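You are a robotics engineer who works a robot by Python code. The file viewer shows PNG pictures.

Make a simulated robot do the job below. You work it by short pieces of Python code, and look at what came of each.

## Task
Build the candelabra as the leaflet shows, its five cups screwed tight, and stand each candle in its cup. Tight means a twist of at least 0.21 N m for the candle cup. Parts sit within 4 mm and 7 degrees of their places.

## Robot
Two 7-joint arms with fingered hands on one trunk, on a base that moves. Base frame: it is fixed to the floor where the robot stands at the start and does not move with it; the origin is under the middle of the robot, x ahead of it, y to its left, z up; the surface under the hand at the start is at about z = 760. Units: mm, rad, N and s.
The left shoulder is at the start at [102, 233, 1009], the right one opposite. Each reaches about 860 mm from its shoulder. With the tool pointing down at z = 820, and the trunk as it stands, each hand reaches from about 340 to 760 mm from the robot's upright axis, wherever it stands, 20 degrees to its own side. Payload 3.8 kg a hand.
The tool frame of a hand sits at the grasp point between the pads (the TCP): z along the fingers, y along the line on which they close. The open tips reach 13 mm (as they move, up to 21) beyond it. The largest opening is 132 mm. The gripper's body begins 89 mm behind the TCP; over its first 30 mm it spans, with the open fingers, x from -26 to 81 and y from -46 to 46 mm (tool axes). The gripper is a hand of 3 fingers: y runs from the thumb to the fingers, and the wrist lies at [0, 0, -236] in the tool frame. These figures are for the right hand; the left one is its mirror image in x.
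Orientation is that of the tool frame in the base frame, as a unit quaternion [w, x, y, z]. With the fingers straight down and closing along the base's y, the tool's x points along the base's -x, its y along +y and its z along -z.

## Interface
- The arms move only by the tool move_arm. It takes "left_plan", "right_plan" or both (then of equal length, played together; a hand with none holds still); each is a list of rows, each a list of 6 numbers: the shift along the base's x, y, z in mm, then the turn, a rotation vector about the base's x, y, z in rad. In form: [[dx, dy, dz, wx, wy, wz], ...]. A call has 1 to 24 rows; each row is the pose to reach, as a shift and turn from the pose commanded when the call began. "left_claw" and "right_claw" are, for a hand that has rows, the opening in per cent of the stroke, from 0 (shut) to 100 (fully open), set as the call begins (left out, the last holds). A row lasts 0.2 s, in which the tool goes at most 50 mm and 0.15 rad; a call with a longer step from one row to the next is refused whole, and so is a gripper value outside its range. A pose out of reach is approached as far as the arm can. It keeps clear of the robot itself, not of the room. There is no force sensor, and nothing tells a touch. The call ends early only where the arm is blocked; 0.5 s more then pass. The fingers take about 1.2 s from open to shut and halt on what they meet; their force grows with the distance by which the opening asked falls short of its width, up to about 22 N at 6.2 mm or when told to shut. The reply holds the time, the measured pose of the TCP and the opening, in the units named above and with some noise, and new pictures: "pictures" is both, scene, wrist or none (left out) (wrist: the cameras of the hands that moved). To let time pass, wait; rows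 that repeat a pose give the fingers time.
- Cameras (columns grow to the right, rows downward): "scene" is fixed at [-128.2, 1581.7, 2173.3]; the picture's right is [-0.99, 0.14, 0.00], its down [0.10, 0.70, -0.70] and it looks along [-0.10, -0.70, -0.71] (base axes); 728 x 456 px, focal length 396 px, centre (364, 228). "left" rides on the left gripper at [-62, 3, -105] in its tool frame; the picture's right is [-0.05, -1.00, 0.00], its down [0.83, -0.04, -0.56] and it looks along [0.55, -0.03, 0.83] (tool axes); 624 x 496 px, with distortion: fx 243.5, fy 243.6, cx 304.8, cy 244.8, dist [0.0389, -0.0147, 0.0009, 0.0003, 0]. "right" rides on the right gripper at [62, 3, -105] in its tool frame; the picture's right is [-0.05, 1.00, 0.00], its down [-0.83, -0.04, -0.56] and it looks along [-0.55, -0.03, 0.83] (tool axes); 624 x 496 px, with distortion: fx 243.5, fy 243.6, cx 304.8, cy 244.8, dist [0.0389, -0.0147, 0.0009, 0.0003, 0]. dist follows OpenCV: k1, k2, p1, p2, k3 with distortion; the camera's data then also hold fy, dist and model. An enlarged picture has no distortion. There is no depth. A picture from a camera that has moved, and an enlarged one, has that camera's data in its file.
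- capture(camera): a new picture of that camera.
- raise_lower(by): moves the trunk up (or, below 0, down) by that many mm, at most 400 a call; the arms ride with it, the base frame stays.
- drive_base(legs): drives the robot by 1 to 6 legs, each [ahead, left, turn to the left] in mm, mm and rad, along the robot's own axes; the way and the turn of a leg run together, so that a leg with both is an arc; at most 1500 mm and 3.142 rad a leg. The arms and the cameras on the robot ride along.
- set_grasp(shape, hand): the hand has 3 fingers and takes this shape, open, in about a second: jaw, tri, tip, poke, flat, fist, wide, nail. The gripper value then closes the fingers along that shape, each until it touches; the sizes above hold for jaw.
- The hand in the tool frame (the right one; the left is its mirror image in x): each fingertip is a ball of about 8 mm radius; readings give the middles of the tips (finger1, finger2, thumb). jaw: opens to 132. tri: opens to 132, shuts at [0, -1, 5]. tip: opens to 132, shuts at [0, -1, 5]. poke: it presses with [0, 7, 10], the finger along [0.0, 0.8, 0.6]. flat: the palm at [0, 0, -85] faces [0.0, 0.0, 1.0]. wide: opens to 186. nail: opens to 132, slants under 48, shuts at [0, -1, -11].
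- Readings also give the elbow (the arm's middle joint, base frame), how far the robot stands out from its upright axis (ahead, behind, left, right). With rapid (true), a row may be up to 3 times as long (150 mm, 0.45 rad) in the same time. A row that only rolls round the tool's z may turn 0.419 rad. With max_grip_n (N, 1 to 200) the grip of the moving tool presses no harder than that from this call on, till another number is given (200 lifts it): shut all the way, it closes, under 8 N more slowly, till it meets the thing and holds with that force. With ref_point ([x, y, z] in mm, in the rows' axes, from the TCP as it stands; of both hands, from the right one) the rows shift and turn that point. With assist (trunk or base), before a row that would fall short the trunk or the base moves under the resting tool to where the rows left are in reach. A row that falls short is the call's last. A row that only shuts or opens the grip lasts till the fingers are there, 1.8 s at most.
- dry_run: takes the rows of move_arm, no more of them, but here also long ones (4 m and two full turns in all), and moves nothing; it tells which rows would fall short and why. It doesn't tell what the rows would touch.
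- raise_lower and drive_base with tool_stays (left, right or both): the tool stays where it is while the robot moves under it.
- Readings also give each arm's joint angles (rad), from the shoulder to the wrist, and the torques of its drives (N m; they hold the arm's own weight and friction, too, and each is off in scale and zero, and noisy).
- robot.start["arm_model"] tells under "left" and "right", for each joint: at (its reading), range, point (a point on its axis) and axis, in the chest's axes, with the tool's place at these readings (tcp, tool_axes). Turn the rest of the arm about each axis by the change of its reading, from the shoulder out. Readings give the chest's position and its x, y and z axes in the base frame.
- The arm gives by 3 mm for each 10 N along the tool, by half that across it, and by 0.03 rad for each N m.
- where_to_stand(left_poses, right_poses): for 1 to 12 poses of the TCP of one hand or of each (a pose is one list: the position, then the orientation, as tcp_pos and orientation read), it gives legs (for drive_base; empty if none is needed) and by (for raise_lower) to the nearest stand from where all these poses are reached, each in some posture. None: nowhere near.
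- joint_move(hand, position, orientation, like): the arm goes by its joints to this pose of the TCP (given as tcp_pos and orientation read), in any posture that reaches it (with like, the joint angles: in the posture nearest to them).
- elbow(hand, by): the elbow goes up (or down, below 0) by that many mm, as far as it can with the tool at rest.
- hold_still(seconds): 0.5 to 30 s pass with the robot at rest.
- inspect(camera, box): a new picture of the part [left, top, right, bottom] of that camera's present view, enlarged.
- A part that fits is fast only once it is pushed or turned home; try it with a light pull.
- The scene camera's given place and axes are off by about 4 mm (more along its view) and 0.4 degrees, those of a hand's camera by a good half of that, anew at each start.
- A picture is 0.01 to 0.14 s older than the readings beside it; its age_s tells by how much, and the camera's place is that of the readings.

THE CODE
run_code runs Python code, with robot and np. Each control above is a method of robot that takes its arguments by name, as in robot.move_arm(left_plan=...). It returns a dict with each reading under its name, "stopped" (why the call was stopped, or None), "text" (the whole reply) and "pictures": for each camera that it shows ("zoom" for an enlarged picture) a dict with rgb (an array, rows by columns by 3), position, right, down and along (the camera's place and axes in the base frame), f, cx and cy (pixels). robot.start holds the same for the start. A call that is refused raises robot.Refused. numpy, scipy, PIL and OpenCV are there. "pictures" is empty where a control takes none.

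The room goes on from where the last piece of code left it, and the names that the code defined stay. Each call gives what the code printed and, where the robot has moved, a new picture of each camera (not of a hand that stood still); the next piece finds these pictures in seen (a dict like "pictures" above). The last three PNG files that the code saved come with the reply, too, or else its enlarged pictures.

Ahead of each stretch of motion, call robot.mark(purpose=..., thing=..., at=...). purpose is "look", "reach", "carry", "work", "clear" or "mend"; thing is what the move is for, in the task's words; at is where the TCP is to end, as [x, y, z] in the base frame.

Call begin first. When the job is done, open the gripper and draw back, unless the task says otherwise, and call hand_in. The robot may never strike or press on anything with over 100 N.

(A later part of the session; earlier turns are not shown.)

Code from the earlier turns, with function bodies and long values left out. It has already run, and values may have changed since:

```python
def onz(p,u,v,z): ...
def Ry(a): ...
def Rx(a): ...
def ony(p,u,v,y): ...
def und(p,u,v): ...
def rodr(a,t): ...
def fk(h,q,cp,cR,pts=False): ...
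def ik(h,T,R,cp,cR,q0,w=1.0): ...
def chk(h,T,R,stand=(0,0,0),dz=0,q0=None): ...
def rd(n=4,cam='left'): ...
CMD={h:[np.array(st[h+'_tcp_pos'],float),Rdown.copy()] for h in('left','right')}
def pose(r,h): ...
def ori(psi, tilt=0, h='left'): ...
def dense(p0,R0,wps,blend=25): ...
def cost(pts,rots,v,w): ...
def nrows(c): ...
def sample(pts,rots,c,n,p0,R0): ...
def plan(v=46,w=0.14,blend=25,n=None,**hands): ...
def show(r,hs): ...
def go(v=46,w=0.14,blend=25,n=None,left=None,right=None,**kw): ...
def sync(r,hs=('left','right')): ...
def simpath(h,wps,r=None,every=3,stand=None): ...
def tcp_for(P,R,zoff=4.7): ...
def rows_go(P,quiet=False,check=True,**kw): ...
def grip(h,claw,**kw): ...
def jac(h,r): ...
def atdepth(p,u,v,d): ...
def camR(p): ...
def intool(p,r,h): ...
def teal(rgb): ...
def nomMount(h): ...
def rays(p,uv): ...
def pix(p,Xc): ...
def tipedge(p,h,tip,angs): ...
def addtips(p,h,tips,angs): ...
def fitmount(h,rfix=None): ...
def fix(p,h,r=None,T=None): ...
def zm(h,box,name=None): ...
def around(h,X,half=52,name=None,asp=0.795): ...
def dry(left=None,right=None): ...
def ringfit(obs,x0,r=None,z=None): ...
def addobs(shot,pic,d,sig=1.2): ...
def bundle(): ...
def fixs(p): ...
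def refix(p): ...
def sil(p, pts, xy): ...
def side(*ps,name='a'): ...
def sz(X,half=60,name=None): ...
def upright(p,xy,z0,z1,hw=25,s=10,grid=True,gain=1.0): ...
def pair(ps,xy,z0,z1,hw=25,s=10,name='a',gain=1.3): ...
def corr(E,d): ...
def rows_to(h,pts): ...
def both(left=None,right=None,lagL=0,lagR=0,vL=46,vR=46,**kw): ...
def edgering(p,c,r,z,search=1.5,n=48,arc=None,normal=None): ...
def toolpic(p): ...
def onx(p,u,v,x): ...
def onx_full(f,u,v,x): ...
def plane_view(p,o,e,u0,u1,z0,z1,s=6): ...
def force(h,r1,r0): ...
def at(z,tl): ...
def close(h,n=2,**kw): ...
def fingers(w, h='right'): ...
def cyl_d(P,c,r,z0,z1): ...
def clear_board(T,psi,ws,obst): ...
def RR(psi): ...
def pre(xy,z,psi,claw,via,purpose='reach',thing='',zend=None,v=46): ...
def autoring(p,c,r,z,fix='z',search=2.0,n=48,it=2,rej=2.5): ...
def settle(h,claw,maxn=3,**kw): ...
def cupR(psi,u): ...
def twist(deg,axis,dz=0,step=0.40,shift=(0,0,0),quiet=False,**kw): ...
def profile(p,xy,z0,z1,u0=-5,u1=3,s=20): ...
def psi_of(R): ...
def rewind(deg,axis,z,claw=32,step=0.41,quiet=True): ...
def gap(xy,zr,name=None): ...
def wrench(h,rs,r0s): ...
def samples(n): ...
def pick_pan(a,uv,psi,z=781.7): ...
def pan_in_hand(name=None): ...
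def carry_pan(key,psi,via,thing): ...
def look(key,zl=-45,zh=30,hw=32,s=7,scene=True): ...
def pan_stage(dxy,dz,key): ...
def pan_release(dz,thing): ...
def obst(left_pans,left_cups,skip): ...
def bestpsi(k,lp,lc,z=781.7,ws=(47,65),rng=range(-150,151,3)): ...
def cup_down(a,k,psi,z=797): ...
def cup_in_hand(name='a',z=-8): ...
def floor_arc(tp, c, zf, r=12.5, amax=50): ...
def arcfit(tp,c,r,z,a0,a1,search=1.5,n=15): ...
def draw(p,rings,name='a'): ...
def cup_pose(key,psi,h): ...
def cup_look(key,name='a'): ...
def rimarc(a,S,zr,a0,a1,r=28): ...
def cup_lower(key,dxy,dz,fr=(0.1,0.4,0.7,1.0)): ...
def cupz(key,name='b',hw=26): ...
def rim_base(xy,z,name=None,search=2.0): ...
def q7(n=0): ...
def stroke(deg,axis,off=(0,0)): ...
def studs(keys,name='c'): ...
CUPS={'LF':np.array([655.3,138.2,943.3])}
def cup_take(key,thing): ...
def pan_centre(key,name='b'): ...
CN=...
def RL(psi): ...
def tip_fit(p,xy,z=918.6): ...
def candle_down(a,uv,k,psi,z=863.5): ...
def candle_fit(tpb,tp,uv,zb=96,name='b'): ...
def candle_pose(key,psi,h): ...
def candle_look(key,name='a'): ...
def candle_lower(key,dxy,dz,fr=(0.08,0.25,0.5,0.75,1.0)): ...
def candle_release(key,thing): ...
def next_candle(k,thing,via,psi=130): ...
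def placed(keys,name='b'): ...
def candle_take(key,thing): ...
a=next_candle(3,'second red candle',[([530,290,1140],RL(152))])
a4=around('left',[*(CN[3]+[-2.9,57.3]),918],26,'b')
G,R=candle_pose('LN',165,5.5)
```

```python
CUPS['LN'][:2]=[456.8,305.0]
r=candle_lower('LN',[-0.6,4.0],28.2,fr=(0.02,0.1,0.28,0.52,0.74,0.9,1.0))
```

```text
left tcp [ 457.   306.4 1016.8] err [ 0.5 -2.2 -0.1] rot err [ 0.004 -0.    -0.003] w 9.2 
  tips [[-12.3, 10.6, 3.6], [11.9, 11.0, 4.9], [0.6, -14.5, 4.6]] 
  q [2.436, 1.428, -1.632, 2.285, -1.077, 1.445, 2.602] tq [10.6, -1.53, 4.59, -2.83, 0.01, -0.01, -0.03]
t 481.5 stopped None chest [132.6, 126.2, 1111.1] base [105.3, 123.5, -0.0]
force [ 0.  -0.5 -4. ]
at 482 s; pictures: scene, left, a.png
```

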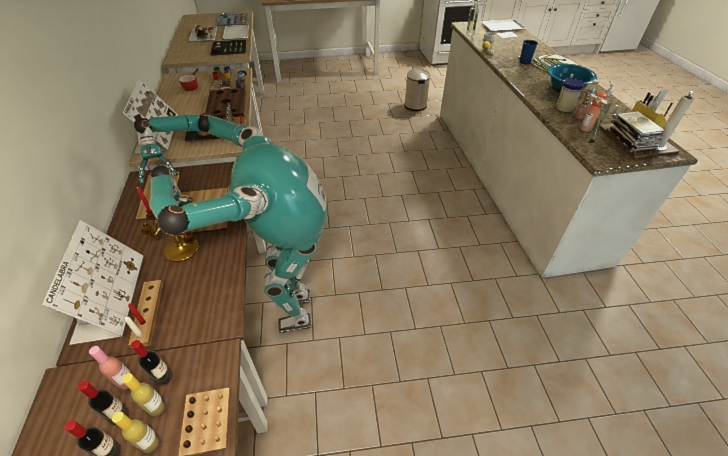

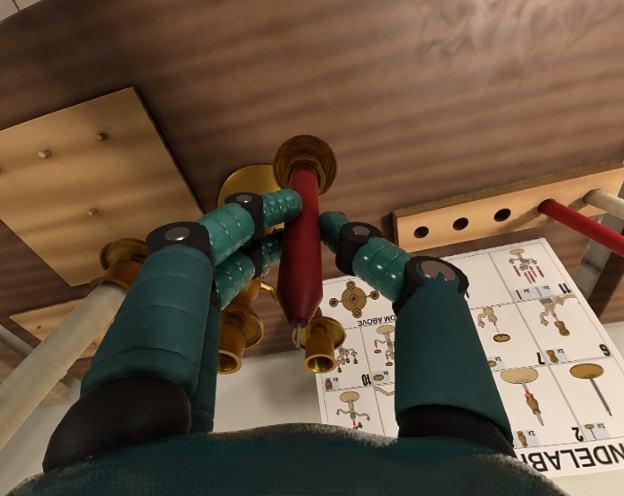

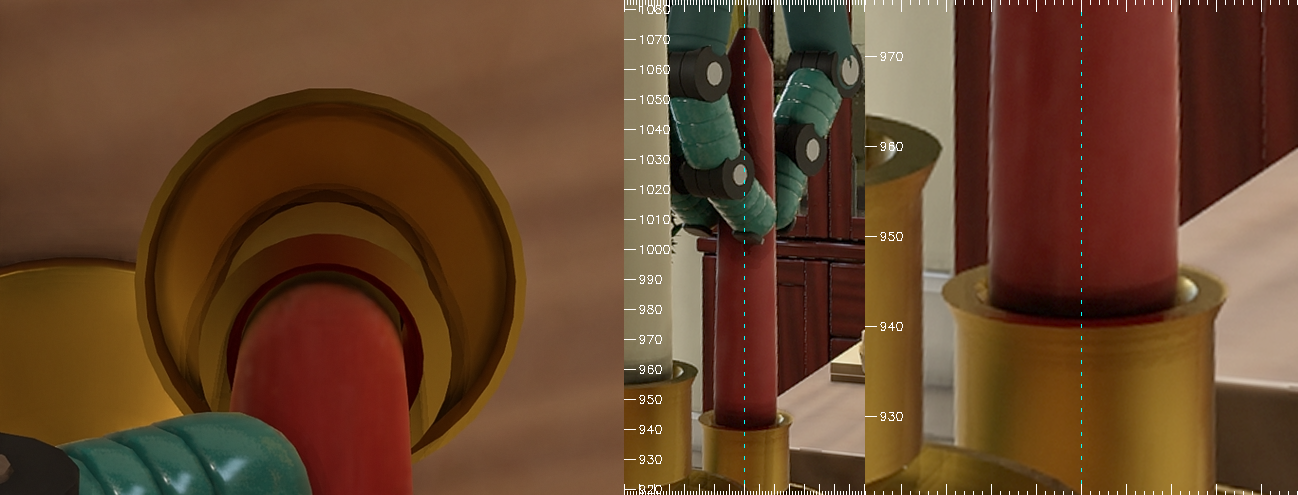

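```python
h=candle_release('LN','second red candle')
a=next_candle(5,'second white candle',[([505,420,1105],RL(152))])
placed(['LF','SN','LN'])
```

```text
left tcp [ 456.8  306.1 1016.6] err [ 0.3 -2.5 -0.3] rot err [ 0.004  0.002 -0.003] w 35.4 
  tips [[-12.5, 25.6, 4.4], [12.1, 25.8, 5.0], [0.4, -26.4, 4.8]] 
  q [2.435, 1.426, -1.634, 2.286, -1.079, 1.443, 2.604] tq [11.52, -0.77, 5.06, -3.58, -0.03, 0.04, -0.05]
t 482.7 stopped None chest [132.9, 126.3, 1111.0] base [105.3, 123.5, -0.0]
tip expected [286. 362.]
left tcp [618.7 687.  943.4] err [ 0.9 -1.7 -1.6] rot err [ 0.002 -0.001  0.005] w 34.4 
  tips [[-11.5, 25.6, 5.3], [12.1, 25.8, 5.0], [0.4, -26.4, 4.8]] 
  q [1.984, 1.606, -1.745, 1.161, -1.229, 1.464, 0.632] tq [12.09, 2.17, 5.63, -2.76, -0.04, -0.02, -0.01]
t 486.6 stopped None chest [130.5, 125.1, 1113.7] base [105.3, 123.5, -0.0]
tip expected [280. 245.]
at 487 s; pictures: scene, left, a.png, b.png
```

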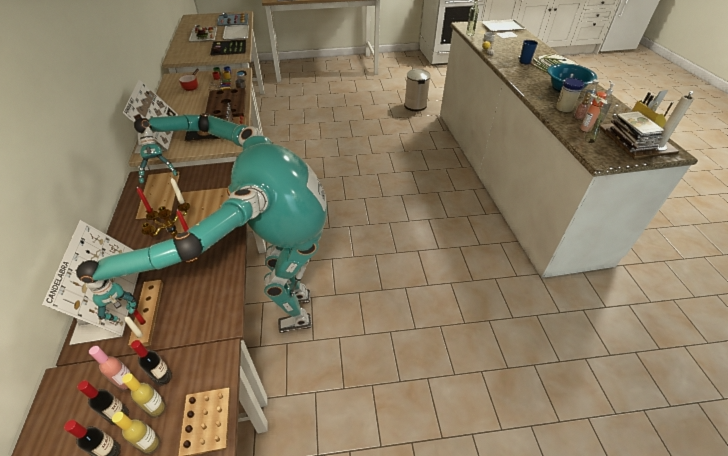

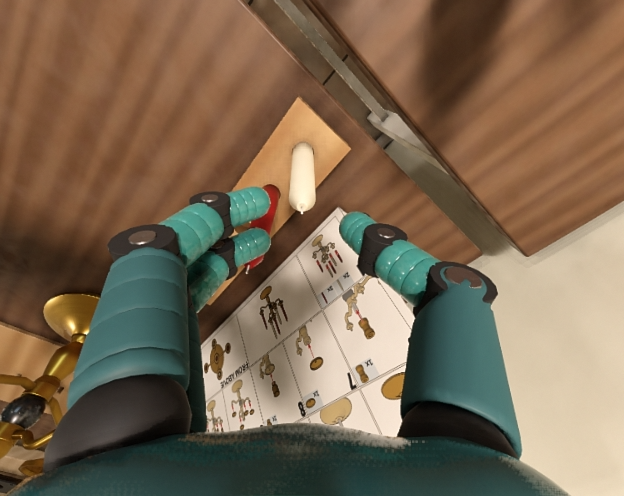

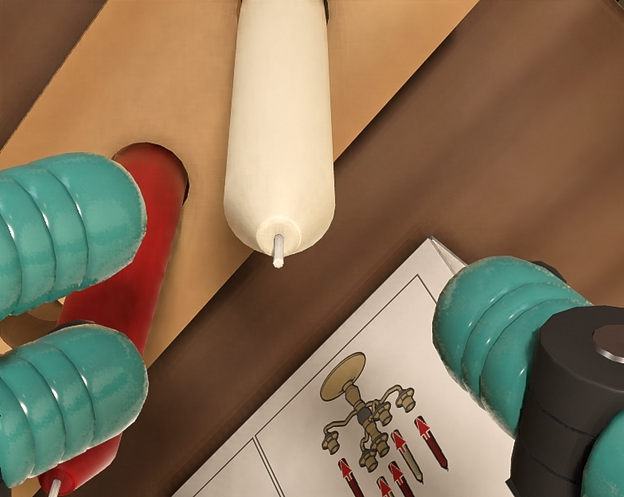

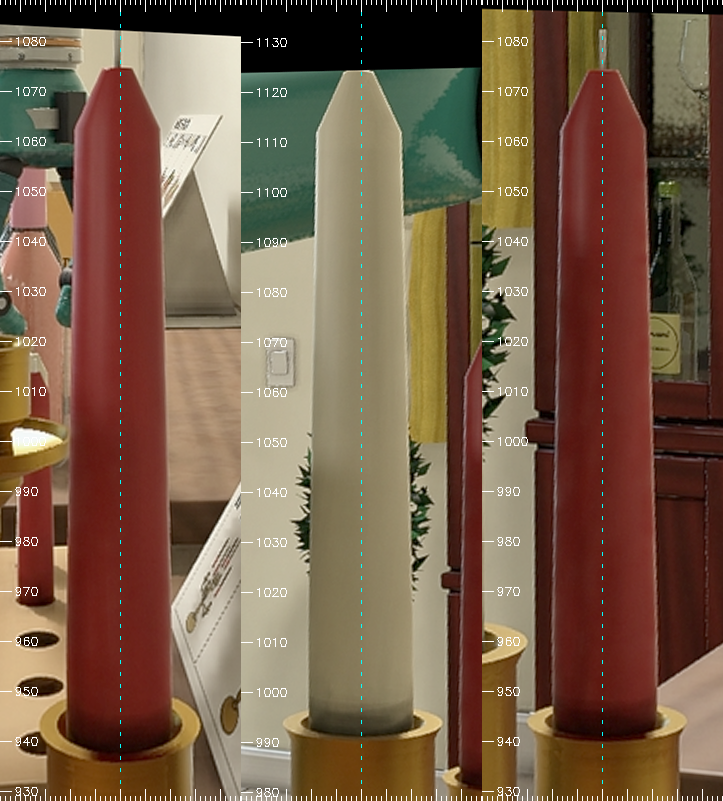

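```python
h,tp=candle_down(a,(279,237),5,130)
```

```text
tip [616.8 688.1 918.6]
left tcp [618.3 688.7 863.6] err [ 0.5 -1.5 -1.3] rot err [ 0.002 -0.001  0.005] w 34.4 
  tips [[-11.5, 25.6, 5.3], [12.1, 25.8, 5.0], [0.4, -26.4, 4.8]] 
  q [1.92, 1.576, -1.88, 1.187, -1.157, 1.258, 0.62] tq [12.64, 3.22, 5.39, -3.67, 0.11, -0.02, -0.11]
t 488.1 stopped None chest [134.4, 125.7, 1107.1] base [105.3, 123.5, -0.0]
tip expected [286. 362.] hole [295.  96.]
at 488 s; pictures: scene, left, a.png
```

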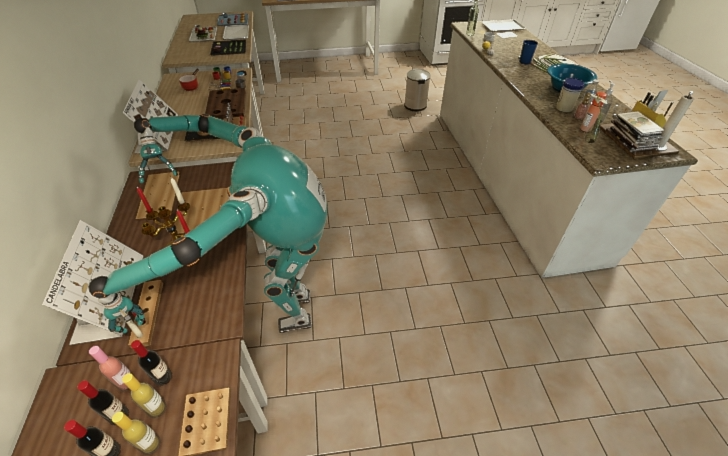

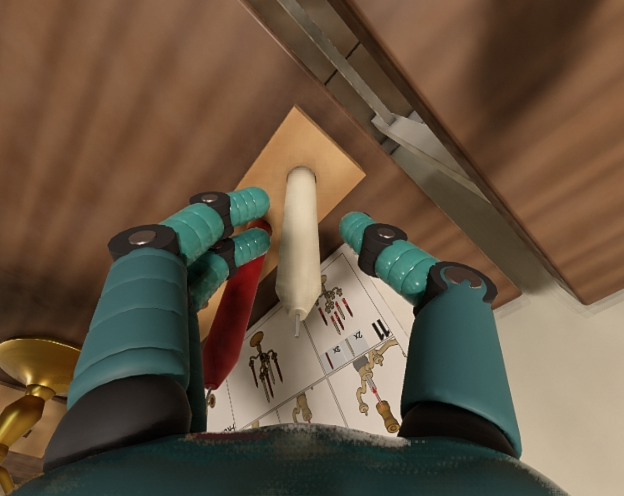

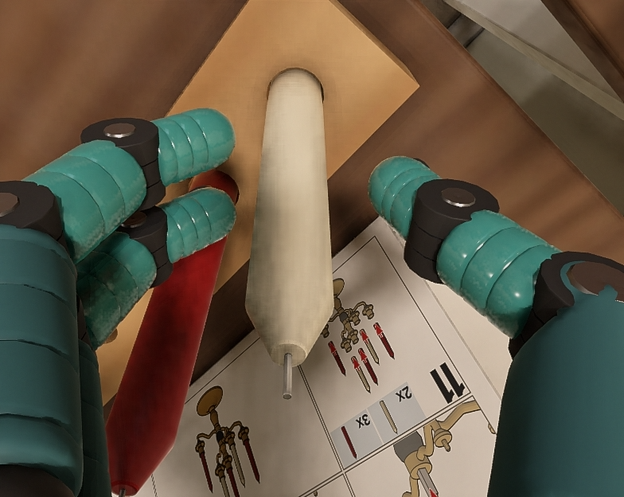

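```python
candle_take('SF','second white candle')
G,R=candle_pose('SF',165,6);G=G+[0,1.5,0]
r=go(left=[([614,688,1015],None),([596,635,1072],RL(135)),([610,400,1122],RL(155)),(G+[0,12,22],R),(G,R)],v=44)
c,ft,e2=candle_look('SF')
```

```text
left tcp [618.3 688.8 863.5] err [ 0.5 -1.4 -1.4] rot err [ 0.001 -0.003  0.004] w 9.2 
  tips [[-11.8, 11.2, 4.8], [11.2, 13.9, 4.8], [-0.3, -12.0, 4.3]] 
  q [1.92, 1.576, -1.88, 1.187, -1.157, 1.258, 0.62] tq [12.88, 3.42, 5.04, -3.11, -0.08, 0.07, -0.02]
t 489.8 stopped None chest [134.5, 125.8, 1107.0] base [105.3, 123.5, -0.0]
left tcp [618.5 688.3 955.3] err [ 0.7 -1.9  0.4] rot err [ 0.002 -0.001  0.004] w 9.6 
  tips [[-11.8, 11.2, 4.8], [11.2, 13.9, 4.8], [-0.3, -12.0, 4.3]] 
  q [2.07, 1.614, -1.799, 1.15, -1.22, 1.492, 0.621] tq [12.73, 0.92, 5.97, -2.91, -0.09, 0.14, 0.03]
t 491.2 stopped None chest [134.5, 125.8, 1107.0] base [105.3, 123.5, -0.0]
tip [  0.36   1.6  -53.7 ] bottom [ 1.18  0.36 96.3  10.5 ] 0.9 tilt deg [ 0.3 -0.5]
tip by grip [ -1.1   2.4 -54. ] [284. 353.]
left tcp [ 616.2  291.8 1096.8] err [ 0.6 -0.5  1.1] rot err [ 0.003 -0.002 -0.001] w 9.5 
  tips [[-11.8, 11.2, 4.8], [11.2, 13.9, 4.8], [-0.3, -12.0, 4.3]] 
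  q [2.499, 1.107, -1.702, 1.51, -1.011, 1.648, 2.187] tq [15.66, 1.42, 5.63, -3.88, 0.05, 0.01, -0.08]
t 494.2 stopped None chest [134.3, 126.0, 1107.0] base [105.3, 123.5, -0.0]
bottom in tool [1.21 0.14] 0.5 bottom [615.9 290.6 999.9] cup [616.8 287.7 993.4] cup-bottom [ 0.8 -2.9 -6.5]
observer right dir [1.   0.08] centre px 840
at 494 s; pictures: scene, left, c.png, b.png, a.png
```

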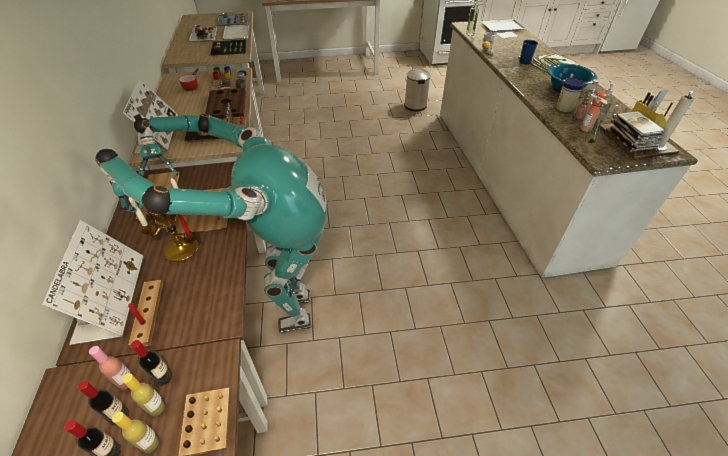

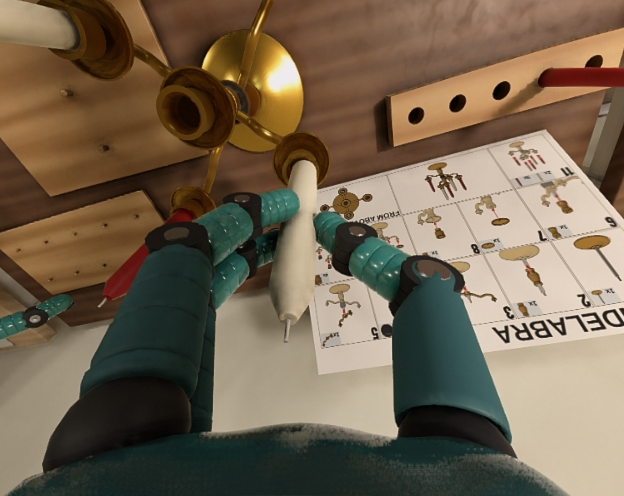

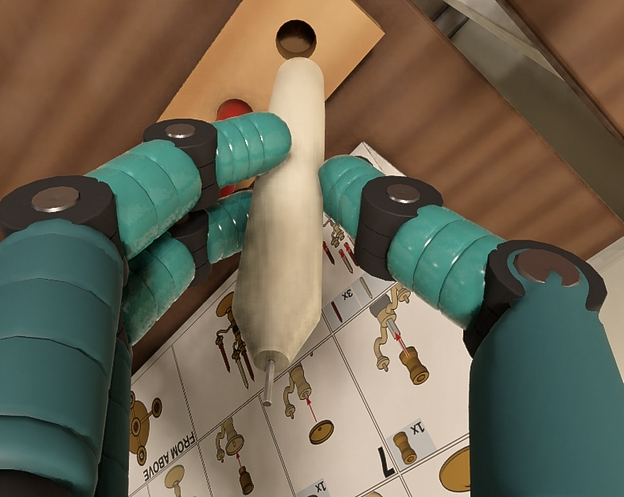

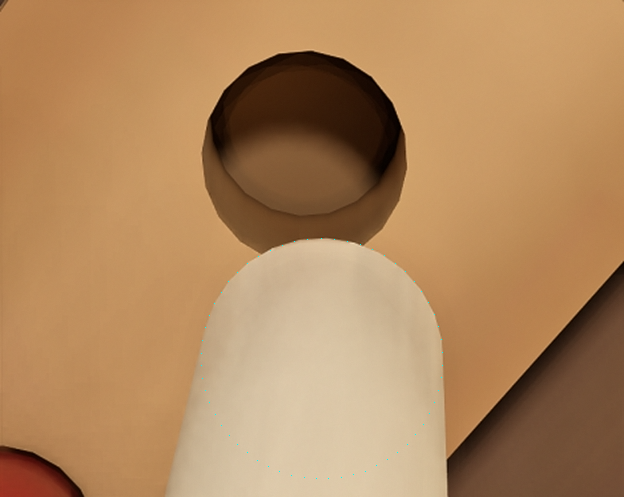

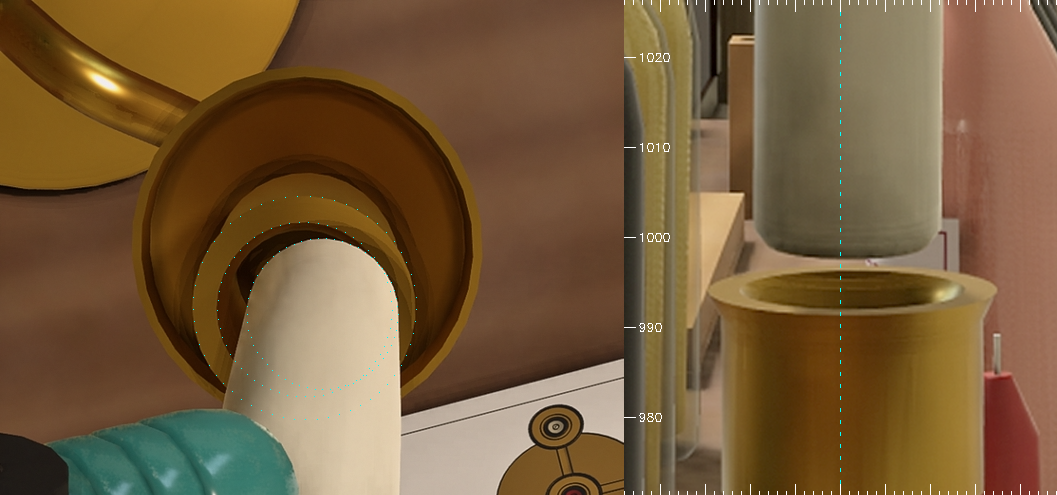

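```python
CUPS['SF'][:2]=[616.4,288.0]
r=candle_lower('SF',[0.8,-2.8],29.3,fr=(0.04,0.14,0.31,0.53,0.75,0.9,1.0))
```

```text
left tcp [ 618.2  287.  1069.7] err [ 1.8 -2.5  3.3] rot err [ 0.003 -0.004 -0.003] w 9.5 
  tips [[-11.8, 11.2, 4.8], [11.2, 13.9, 4.8], [-0.3, -12.0, 4.3]] 
  q [2.457, 1.11, -1.707, 1.56, -1.038, 1.588, 2.21] tq [13.56, 0.48, 4.56, -2.76, 0.02, -0.1, -0.01]
t 495.9 stopped None chest [133.9, 125.8, 1107.1] base [105.3, 123.5, -0.0]
force [ 0.2 -0.4 -5.1]
at 496 s; pictures: scene, left, a.png
```

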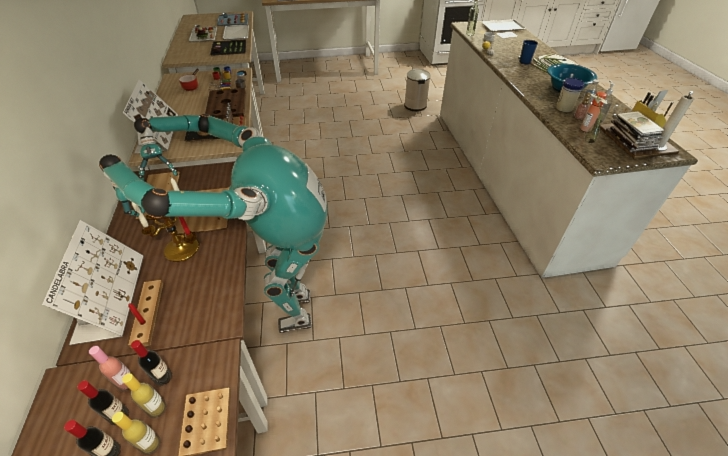

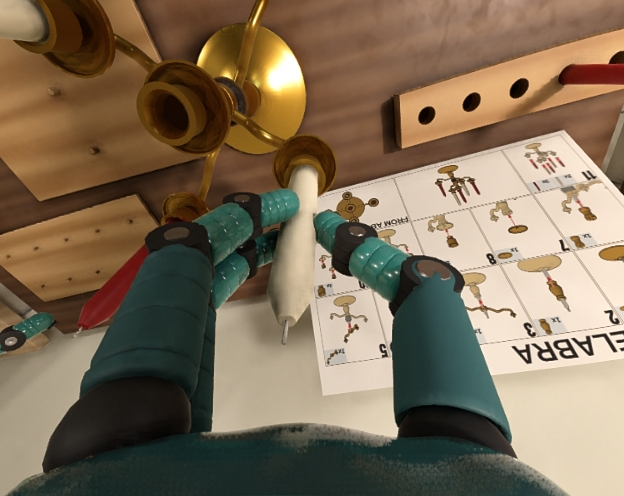

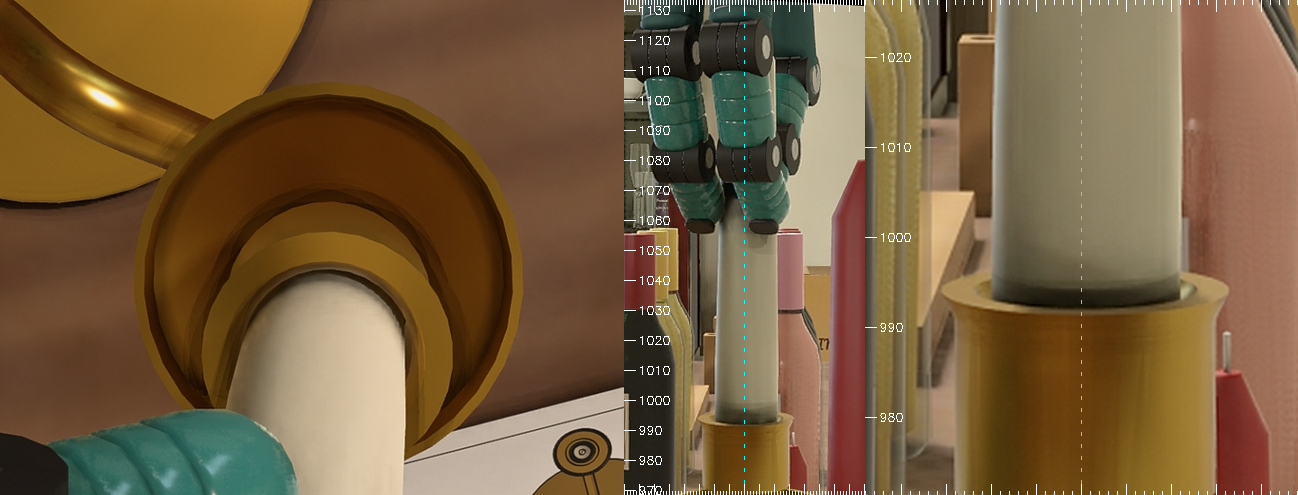

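```python
h=candle_release('SF','second white candle')
a=next_candle(4,'middle red candle',[([618,380,1158],RL(155))])
placed(['LF','SF','SN','LN'])
```

```text
left tcp [ 615.5  287.2 1067.5] err [-0.9 -2.3  1.1] rot err [ 0.003 -0.002 -0.003] w 35.5 
  tips [[-12.0, 25.8, 5.3], [12.6, 26.0, 5.2], [0.2, -26.8, 4.2]] 
  q [2.454, 1.11, -1.709, 1.564, -1.038, 1.585, 2.21] tq [16.16, 1.25, 5.96, -3.61, 0.02, 0.07, -0.06]
t 497.1 stopped None chest [134.6, 125.8, 1106.9] base [105.3, 123.5, -0.0]
tip expected [299. 359.]
left tcp [621.2 628.7 946. ] err [ 0.6 -2.8  1. ] rot err [-0.001 -0.002 -0.001] w 36.0 
  tips [[-12.0, 25.8, 5.3], [12.6, 26.0, 5.2], [0.2, -26.8, 4.2]] 
  q [2.063, 1.614, -1.756, 1.346, -1.25, 1.463, 0.813] tq [13.23, 1.93, 5.76, -2.51, -0.09, 0.02, -0.02]
t 501.0 stopped None chest [134.3, 125.8, 1107.5] base [105.3, 123.5, -0.0]
tip expected [289. 229.]
at 501 s; pictures: scene, left, a.png, b.png
```

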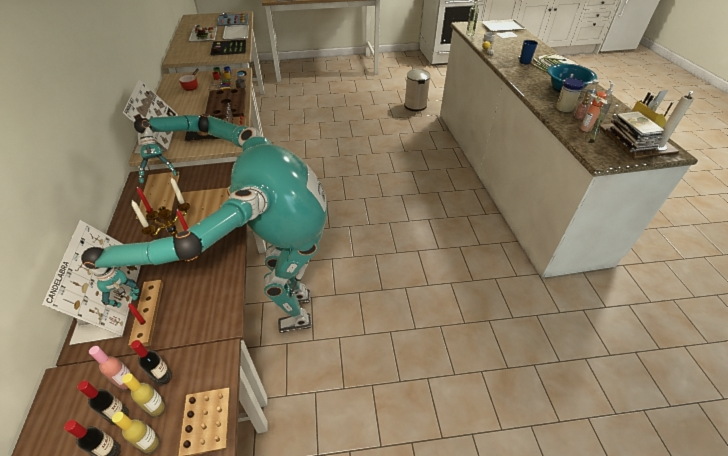

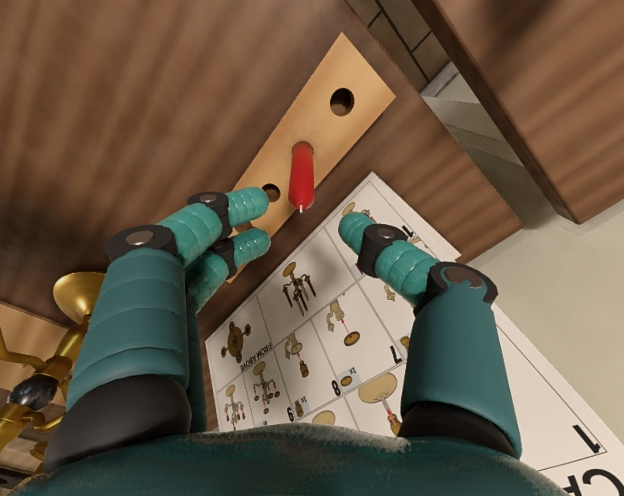

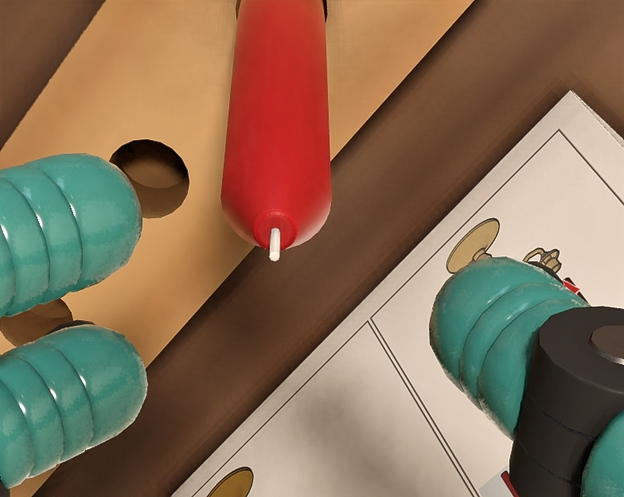

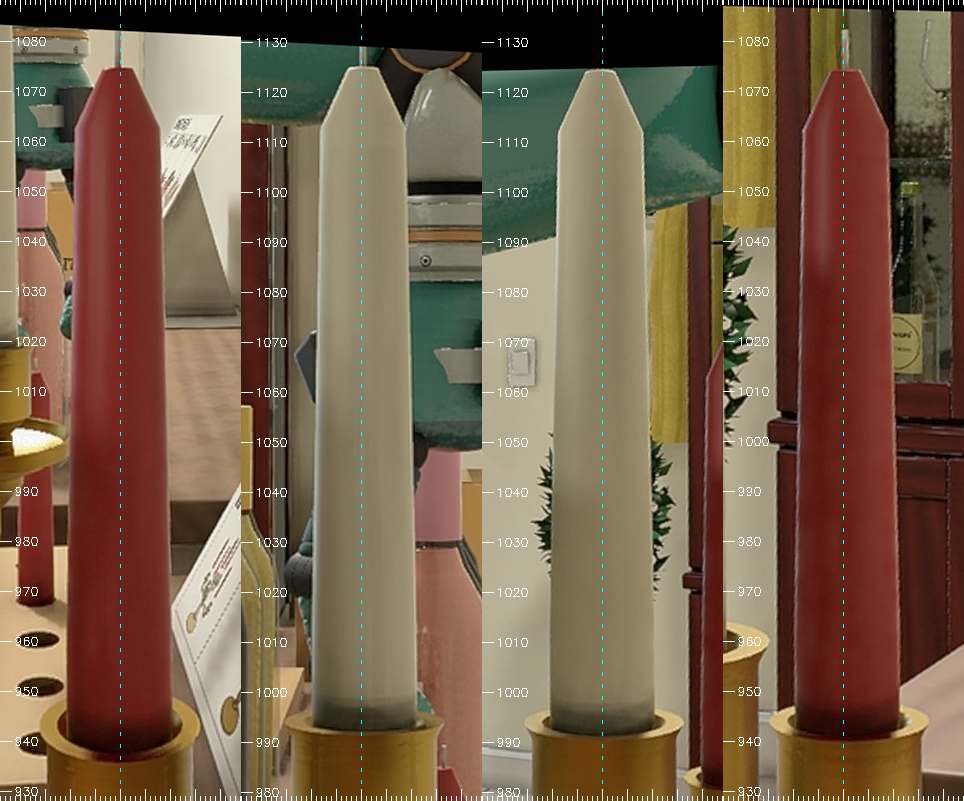

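```python
h,tp=candle_down(a,(275,231),4,130)
```

```text
tip [619.4 628.4 918.6]
left tcp [621.9 630.4 863.4] err [ 1.5 -1.1  0.2] rot err [-0.001 -0.002 -0.001] w 36.0 
  tips [[-12.0, 25.8, 5.3], [12.6, 26.0, 5.2], [0.2, -26.8, 4.2]] 
  q [1.979, 1.58, -1.876, 1.379, -1.222, 1.243, 0.817] tq [12.28, 2.54, 5.85, -3.0, 0.07, -0.02, -0.07]
t 502.5 stopped None chest [135.5, 124.3, 1105.1] base [105.3, 123.5, -0.0]
tip expected [286. 362.] hole [295.  96.]
at 502 s; pictures: scene, left, a.png
```

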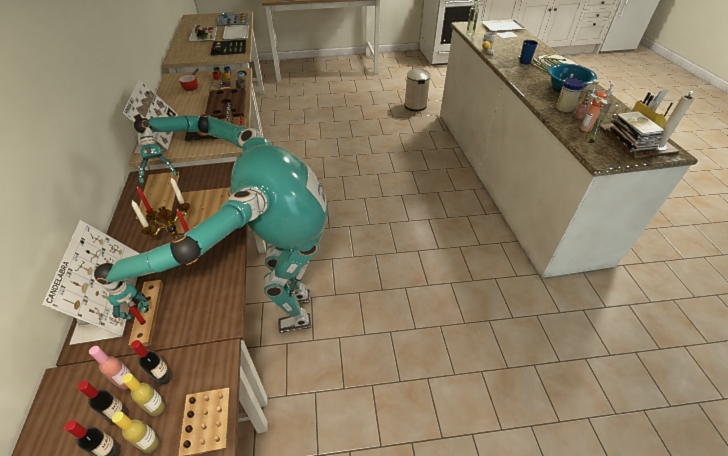

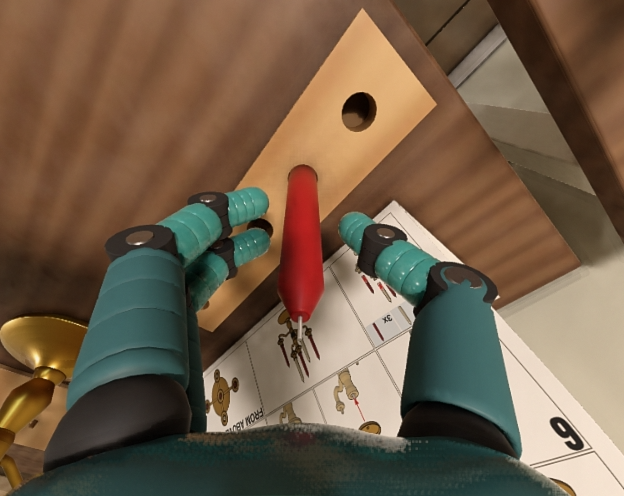

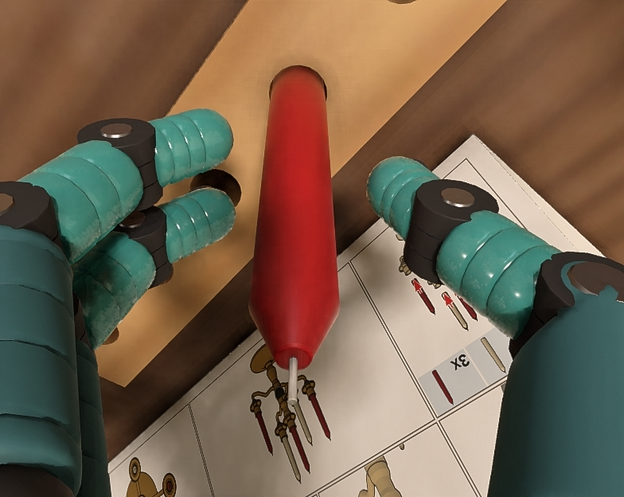

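```python
CUPS['M'][:2]=[555.8,221.0]
candle_take('M','middle red candle')
G,R=candle_pose('M',160,6);G=G+[0,1.0,0]
wp=[([595,570,1055],RL(136)),([538,400,1148],RL(150)),([538,290,1158],R),(G+[-3,12,26],R),(G,R)]
simpath('left',wp,every=3)
r=go(left=wp,v=42)
c,ft,e2=candle_look('M')
```

```text
left tcp [622.  630.4 863.4] err [ 1.6 -1.1  0.2] rot err [-0.001 -0.002 -0.001] w 10.9 
  tips [[-11.7, 13.6, 5.7], [12.0, 12.7, 5.0], [0.3, -13.3, 3.4]] 
  q [1.979, 1.581, -1.876, 1.379, -1.222, 1.243, 0.817] tq [12.91, 2.22, 5.83, -3.01, -0.08, 0.09, -0.01]
t 504.2 stopped None chest [135.5, 124.3, 1105.1] base [105.3, 123.5, -0.0]
left tcp [619.7 629.5 953.2] err [-0.7 -2.  -0. ] rot err [-0.001 -0.002 -0.001] w 10.2 
  tips [[-11.7, 13.6, 5.7], [12.0, 12.7, 5.0], [0.3, -13.3, 3.4]] 
  q [2.117, 1.627, -1.785, 1.349, -1.244, 1.48, 0.813] tq [12.71, 0.45, 6.33, -3.01, -0.02, 0.17, -0.07]
t 505.6 stopped None chest [135.5, 124.3, 1105.1] base [105.3, 123.5, -0.0]
tip [  0.36   1.6  -53.7 ] bottom [ 0.04  0.03 96.3  10.5 ] 0.4 tilt deg [-0.1 -0.6]
tip by grip [ -0.4   2.6 -54. ] [282. 356.]
1 [616. 621. 971.] [ 2.15  1.64 -1.77  1.38 -1.25  1.53  0.86] 0.0 0.0 elbow [ 317.  637. 1211.]
4 [ 587.  545. 1069.] [ 2.47  1.64 -1.81  1.55 -1.2   1.73  1.22] 0.0 0.0 elbow [ 306.  629. 1246.]
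7 [ 550.  437. 1128.] [ 2.63  1.54 -1.74  1.72 -1.05  1.81  1.71] 0.0 0.0 elbow [ 318.  605. 1278.]
10 [ 538.  314. 1156.] [ 2.65  1.29 -1.63  1.72 -0.92  1.78  2.18] 0.0 0.0 elbow [ 363.  545. 1313.]
13 [ 556.  223. 1122.] [ 2.57  1.05 -1.59  1.65 -0.94  1.66  2.35] 0.0 0.0 elbow [ 411.  482. 1312.]
left tcp [ 558.6  221.5 1121.1] err [ 2.2 -1.7 -0.7] rot err [ 0.004  0.003 -0.001] w 10.4 
  tips [[-12.2, 13.1, 4.1], [12.0, 12.7, 5.0], [0.3, -13.3, 3.4]] 
  q [2.574, 1.037, -1.618, 1.641, -0.934, 1.644, 2.339] tq [15.32, 1.97, 5.97, -3.9, 0.01, -0.02, -0.03]
t 508.8 stopped None chest [133.2, 125.9, 1108.6] base [105.3, 123.5, 0.001]
bottom in tool [0.86 0.33] 0.6 bottom [ 558.3  219.9 1025.4] cup [ 556.3  220.2 1019.5] cup-bottom [-2.   0.4 -5.9]
observer right dir [0.97 0.26] centre px 840
at 509 s; pictures: scene, left, c.png, b.png, a.png
```

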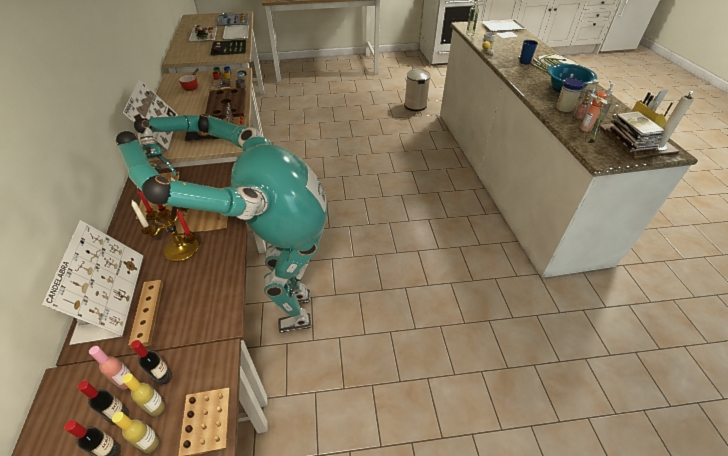

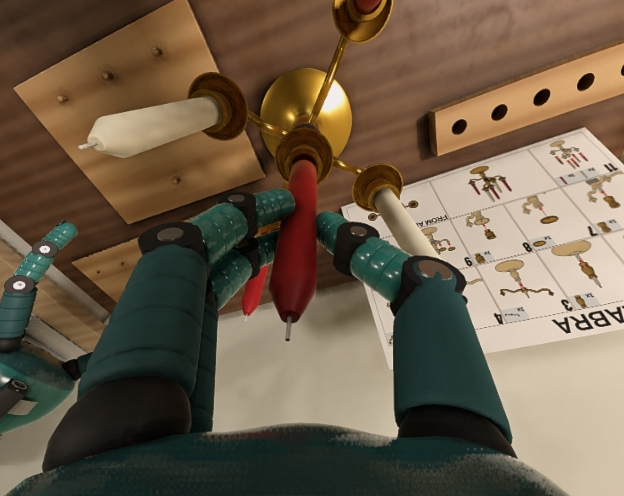

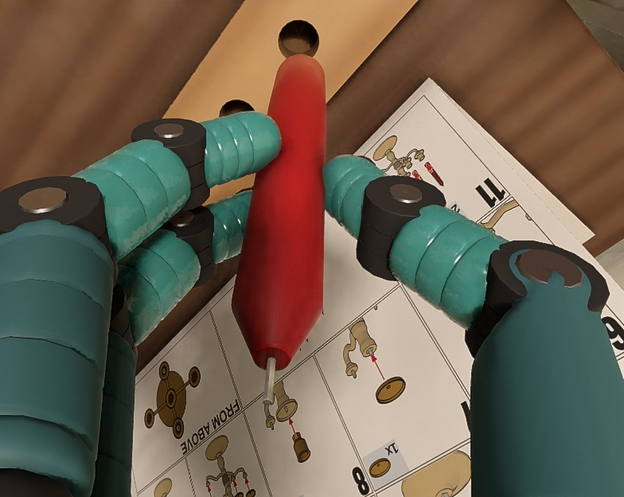

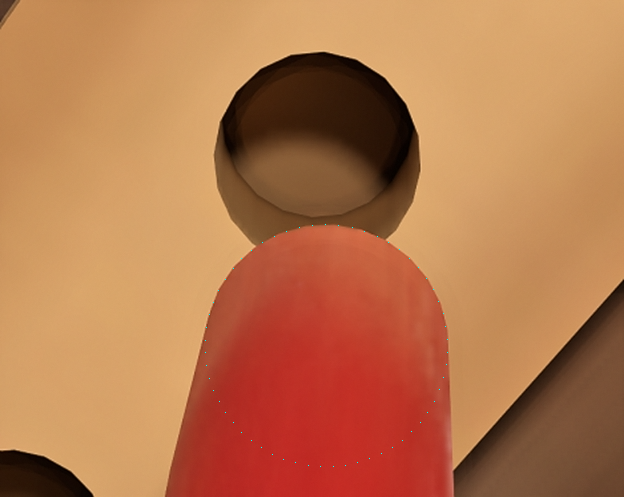

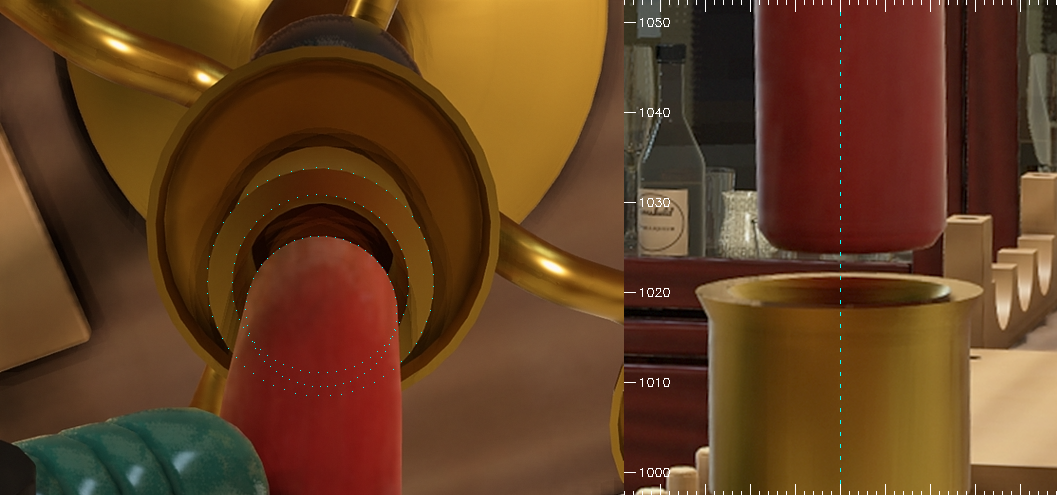

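```python
r=candle_lower('M',[-1.7,0.3],29.0,fr=(0.04,0.14,0.31,0.53,0.75,0.9,1.0))
```

```text
left tcp [ 555.7  222.8 1093.7] err [ 1.  -0.7  0.9] rot err [ 0.001  0.001 -0.003] w 10.4 
  tips [[-12.2, 13.1, 4.1], [12.0, 12.7, 5.0], [0.3, -13.3, 3.4]] 
  q [2.536, 1.054, -1.627, 1.712, -0.965, 1.581, 2.365] tq [13.9, 2.04, 4.79, -3.69, 0.14, 0.09, -0.12]
t 510.7 stopped None chest [133.1, 125.7, 1108.6] base [105.3, 123.5, -0.0]
force [-0.6  0.3 -3. ]
at 511 s; pictures: scene, left, a.png
```

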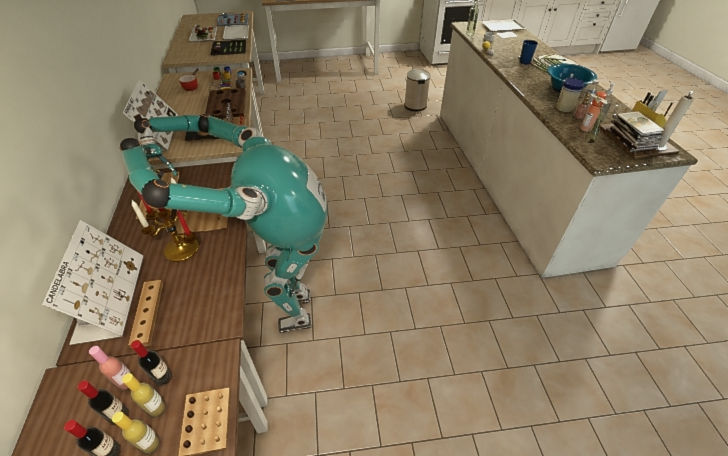

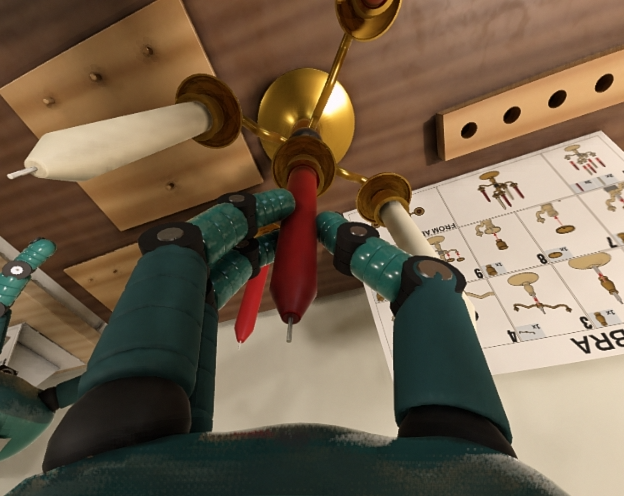

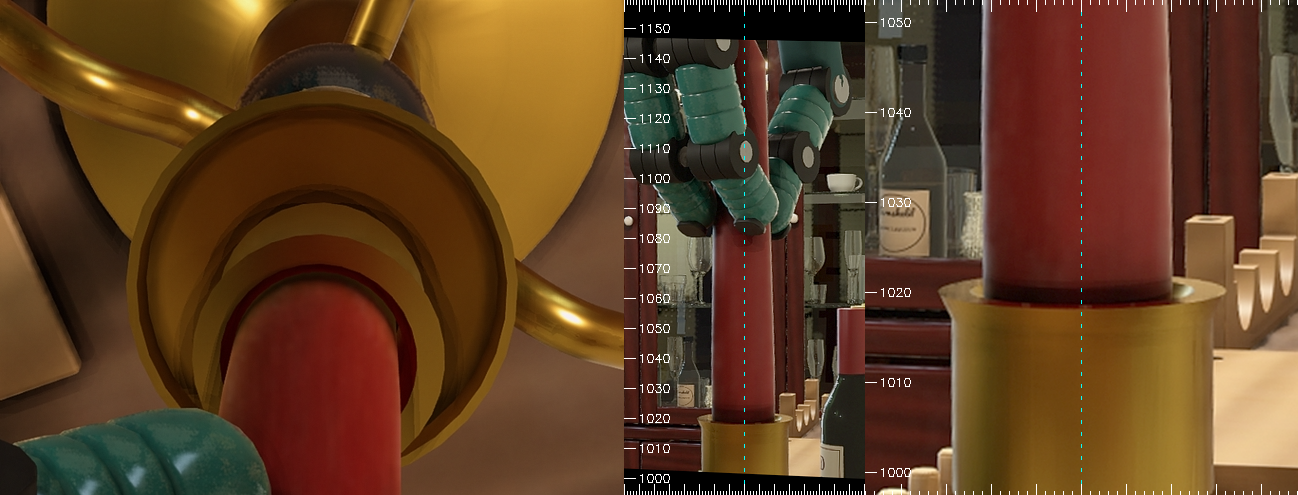

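```python
h=candle_release('M','middle red candle')
p0=CMD['left'][0];Tend=np.array([480,520,1075.]);Rend=ori(104,35,'left')
robot.mark(purpose='clear',thing='candelabra',at=Tend.tolist())
wp=[(p0+[0,0,104],None),([532,345,1195],ori(140,8,'left')),(Tend,Rend)]
r=go(left=[(p0+[0,0,84],None)],v=34,quiet=True)
r=go(left=wp,left_claw=100,v=44,blend=14)
placed(['LF','SF','M','SN','LN'],'a')
fl=around('left',[556,221,960],135,'b');fr_=around('right',[556,221,960],170,'c')
```

```text
left tcp [ 555.2  221.7 1093.1] err [ 0.5 -1.8  0.3] rot err [ 0.001  0.001 -0.003] w 36.3 
  tips [[-11.6, 25.2, 5.4], [11.7, 25.3, 4.7], [-0.5, -26.9, 4.0]] 
  q [2.534, 1.054, -1.628, 1.714, -0.967, 1.581, 2.365] tq [15.22, 1.24, 6.03, -3.83, 0.02, 0.1, -0.06]
t 511.8 stopped None chest [133.2, 125.7, 1108.6] base [105.3, 123.5, -0.0]
tip expected [290. 363.]
left tcp [ 481.   517.8 1073.6] err [ 1.  -2.2 -1.4] rot err [-0.003  0.003  0.001] w 130.7 
  tips [[-11.8, 74.0, 5.8], [11.4, 74.8, 4.9], [-0.2, -75.7, 4.1]] 
  q [2.327, 2.15, -1.656, 1.843, -0.761, 1.538, 0.492] tq [5.18, -4.0, 6.21, -2.58, 0.49, -0.17, -0.12]
t 515.5 stopped None chest [133.5, 124.8, 1106.7] base [105.3, 123.5, -0.0]
at 515 s; pictures: scene, left, a.png, b.png, c.png
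```

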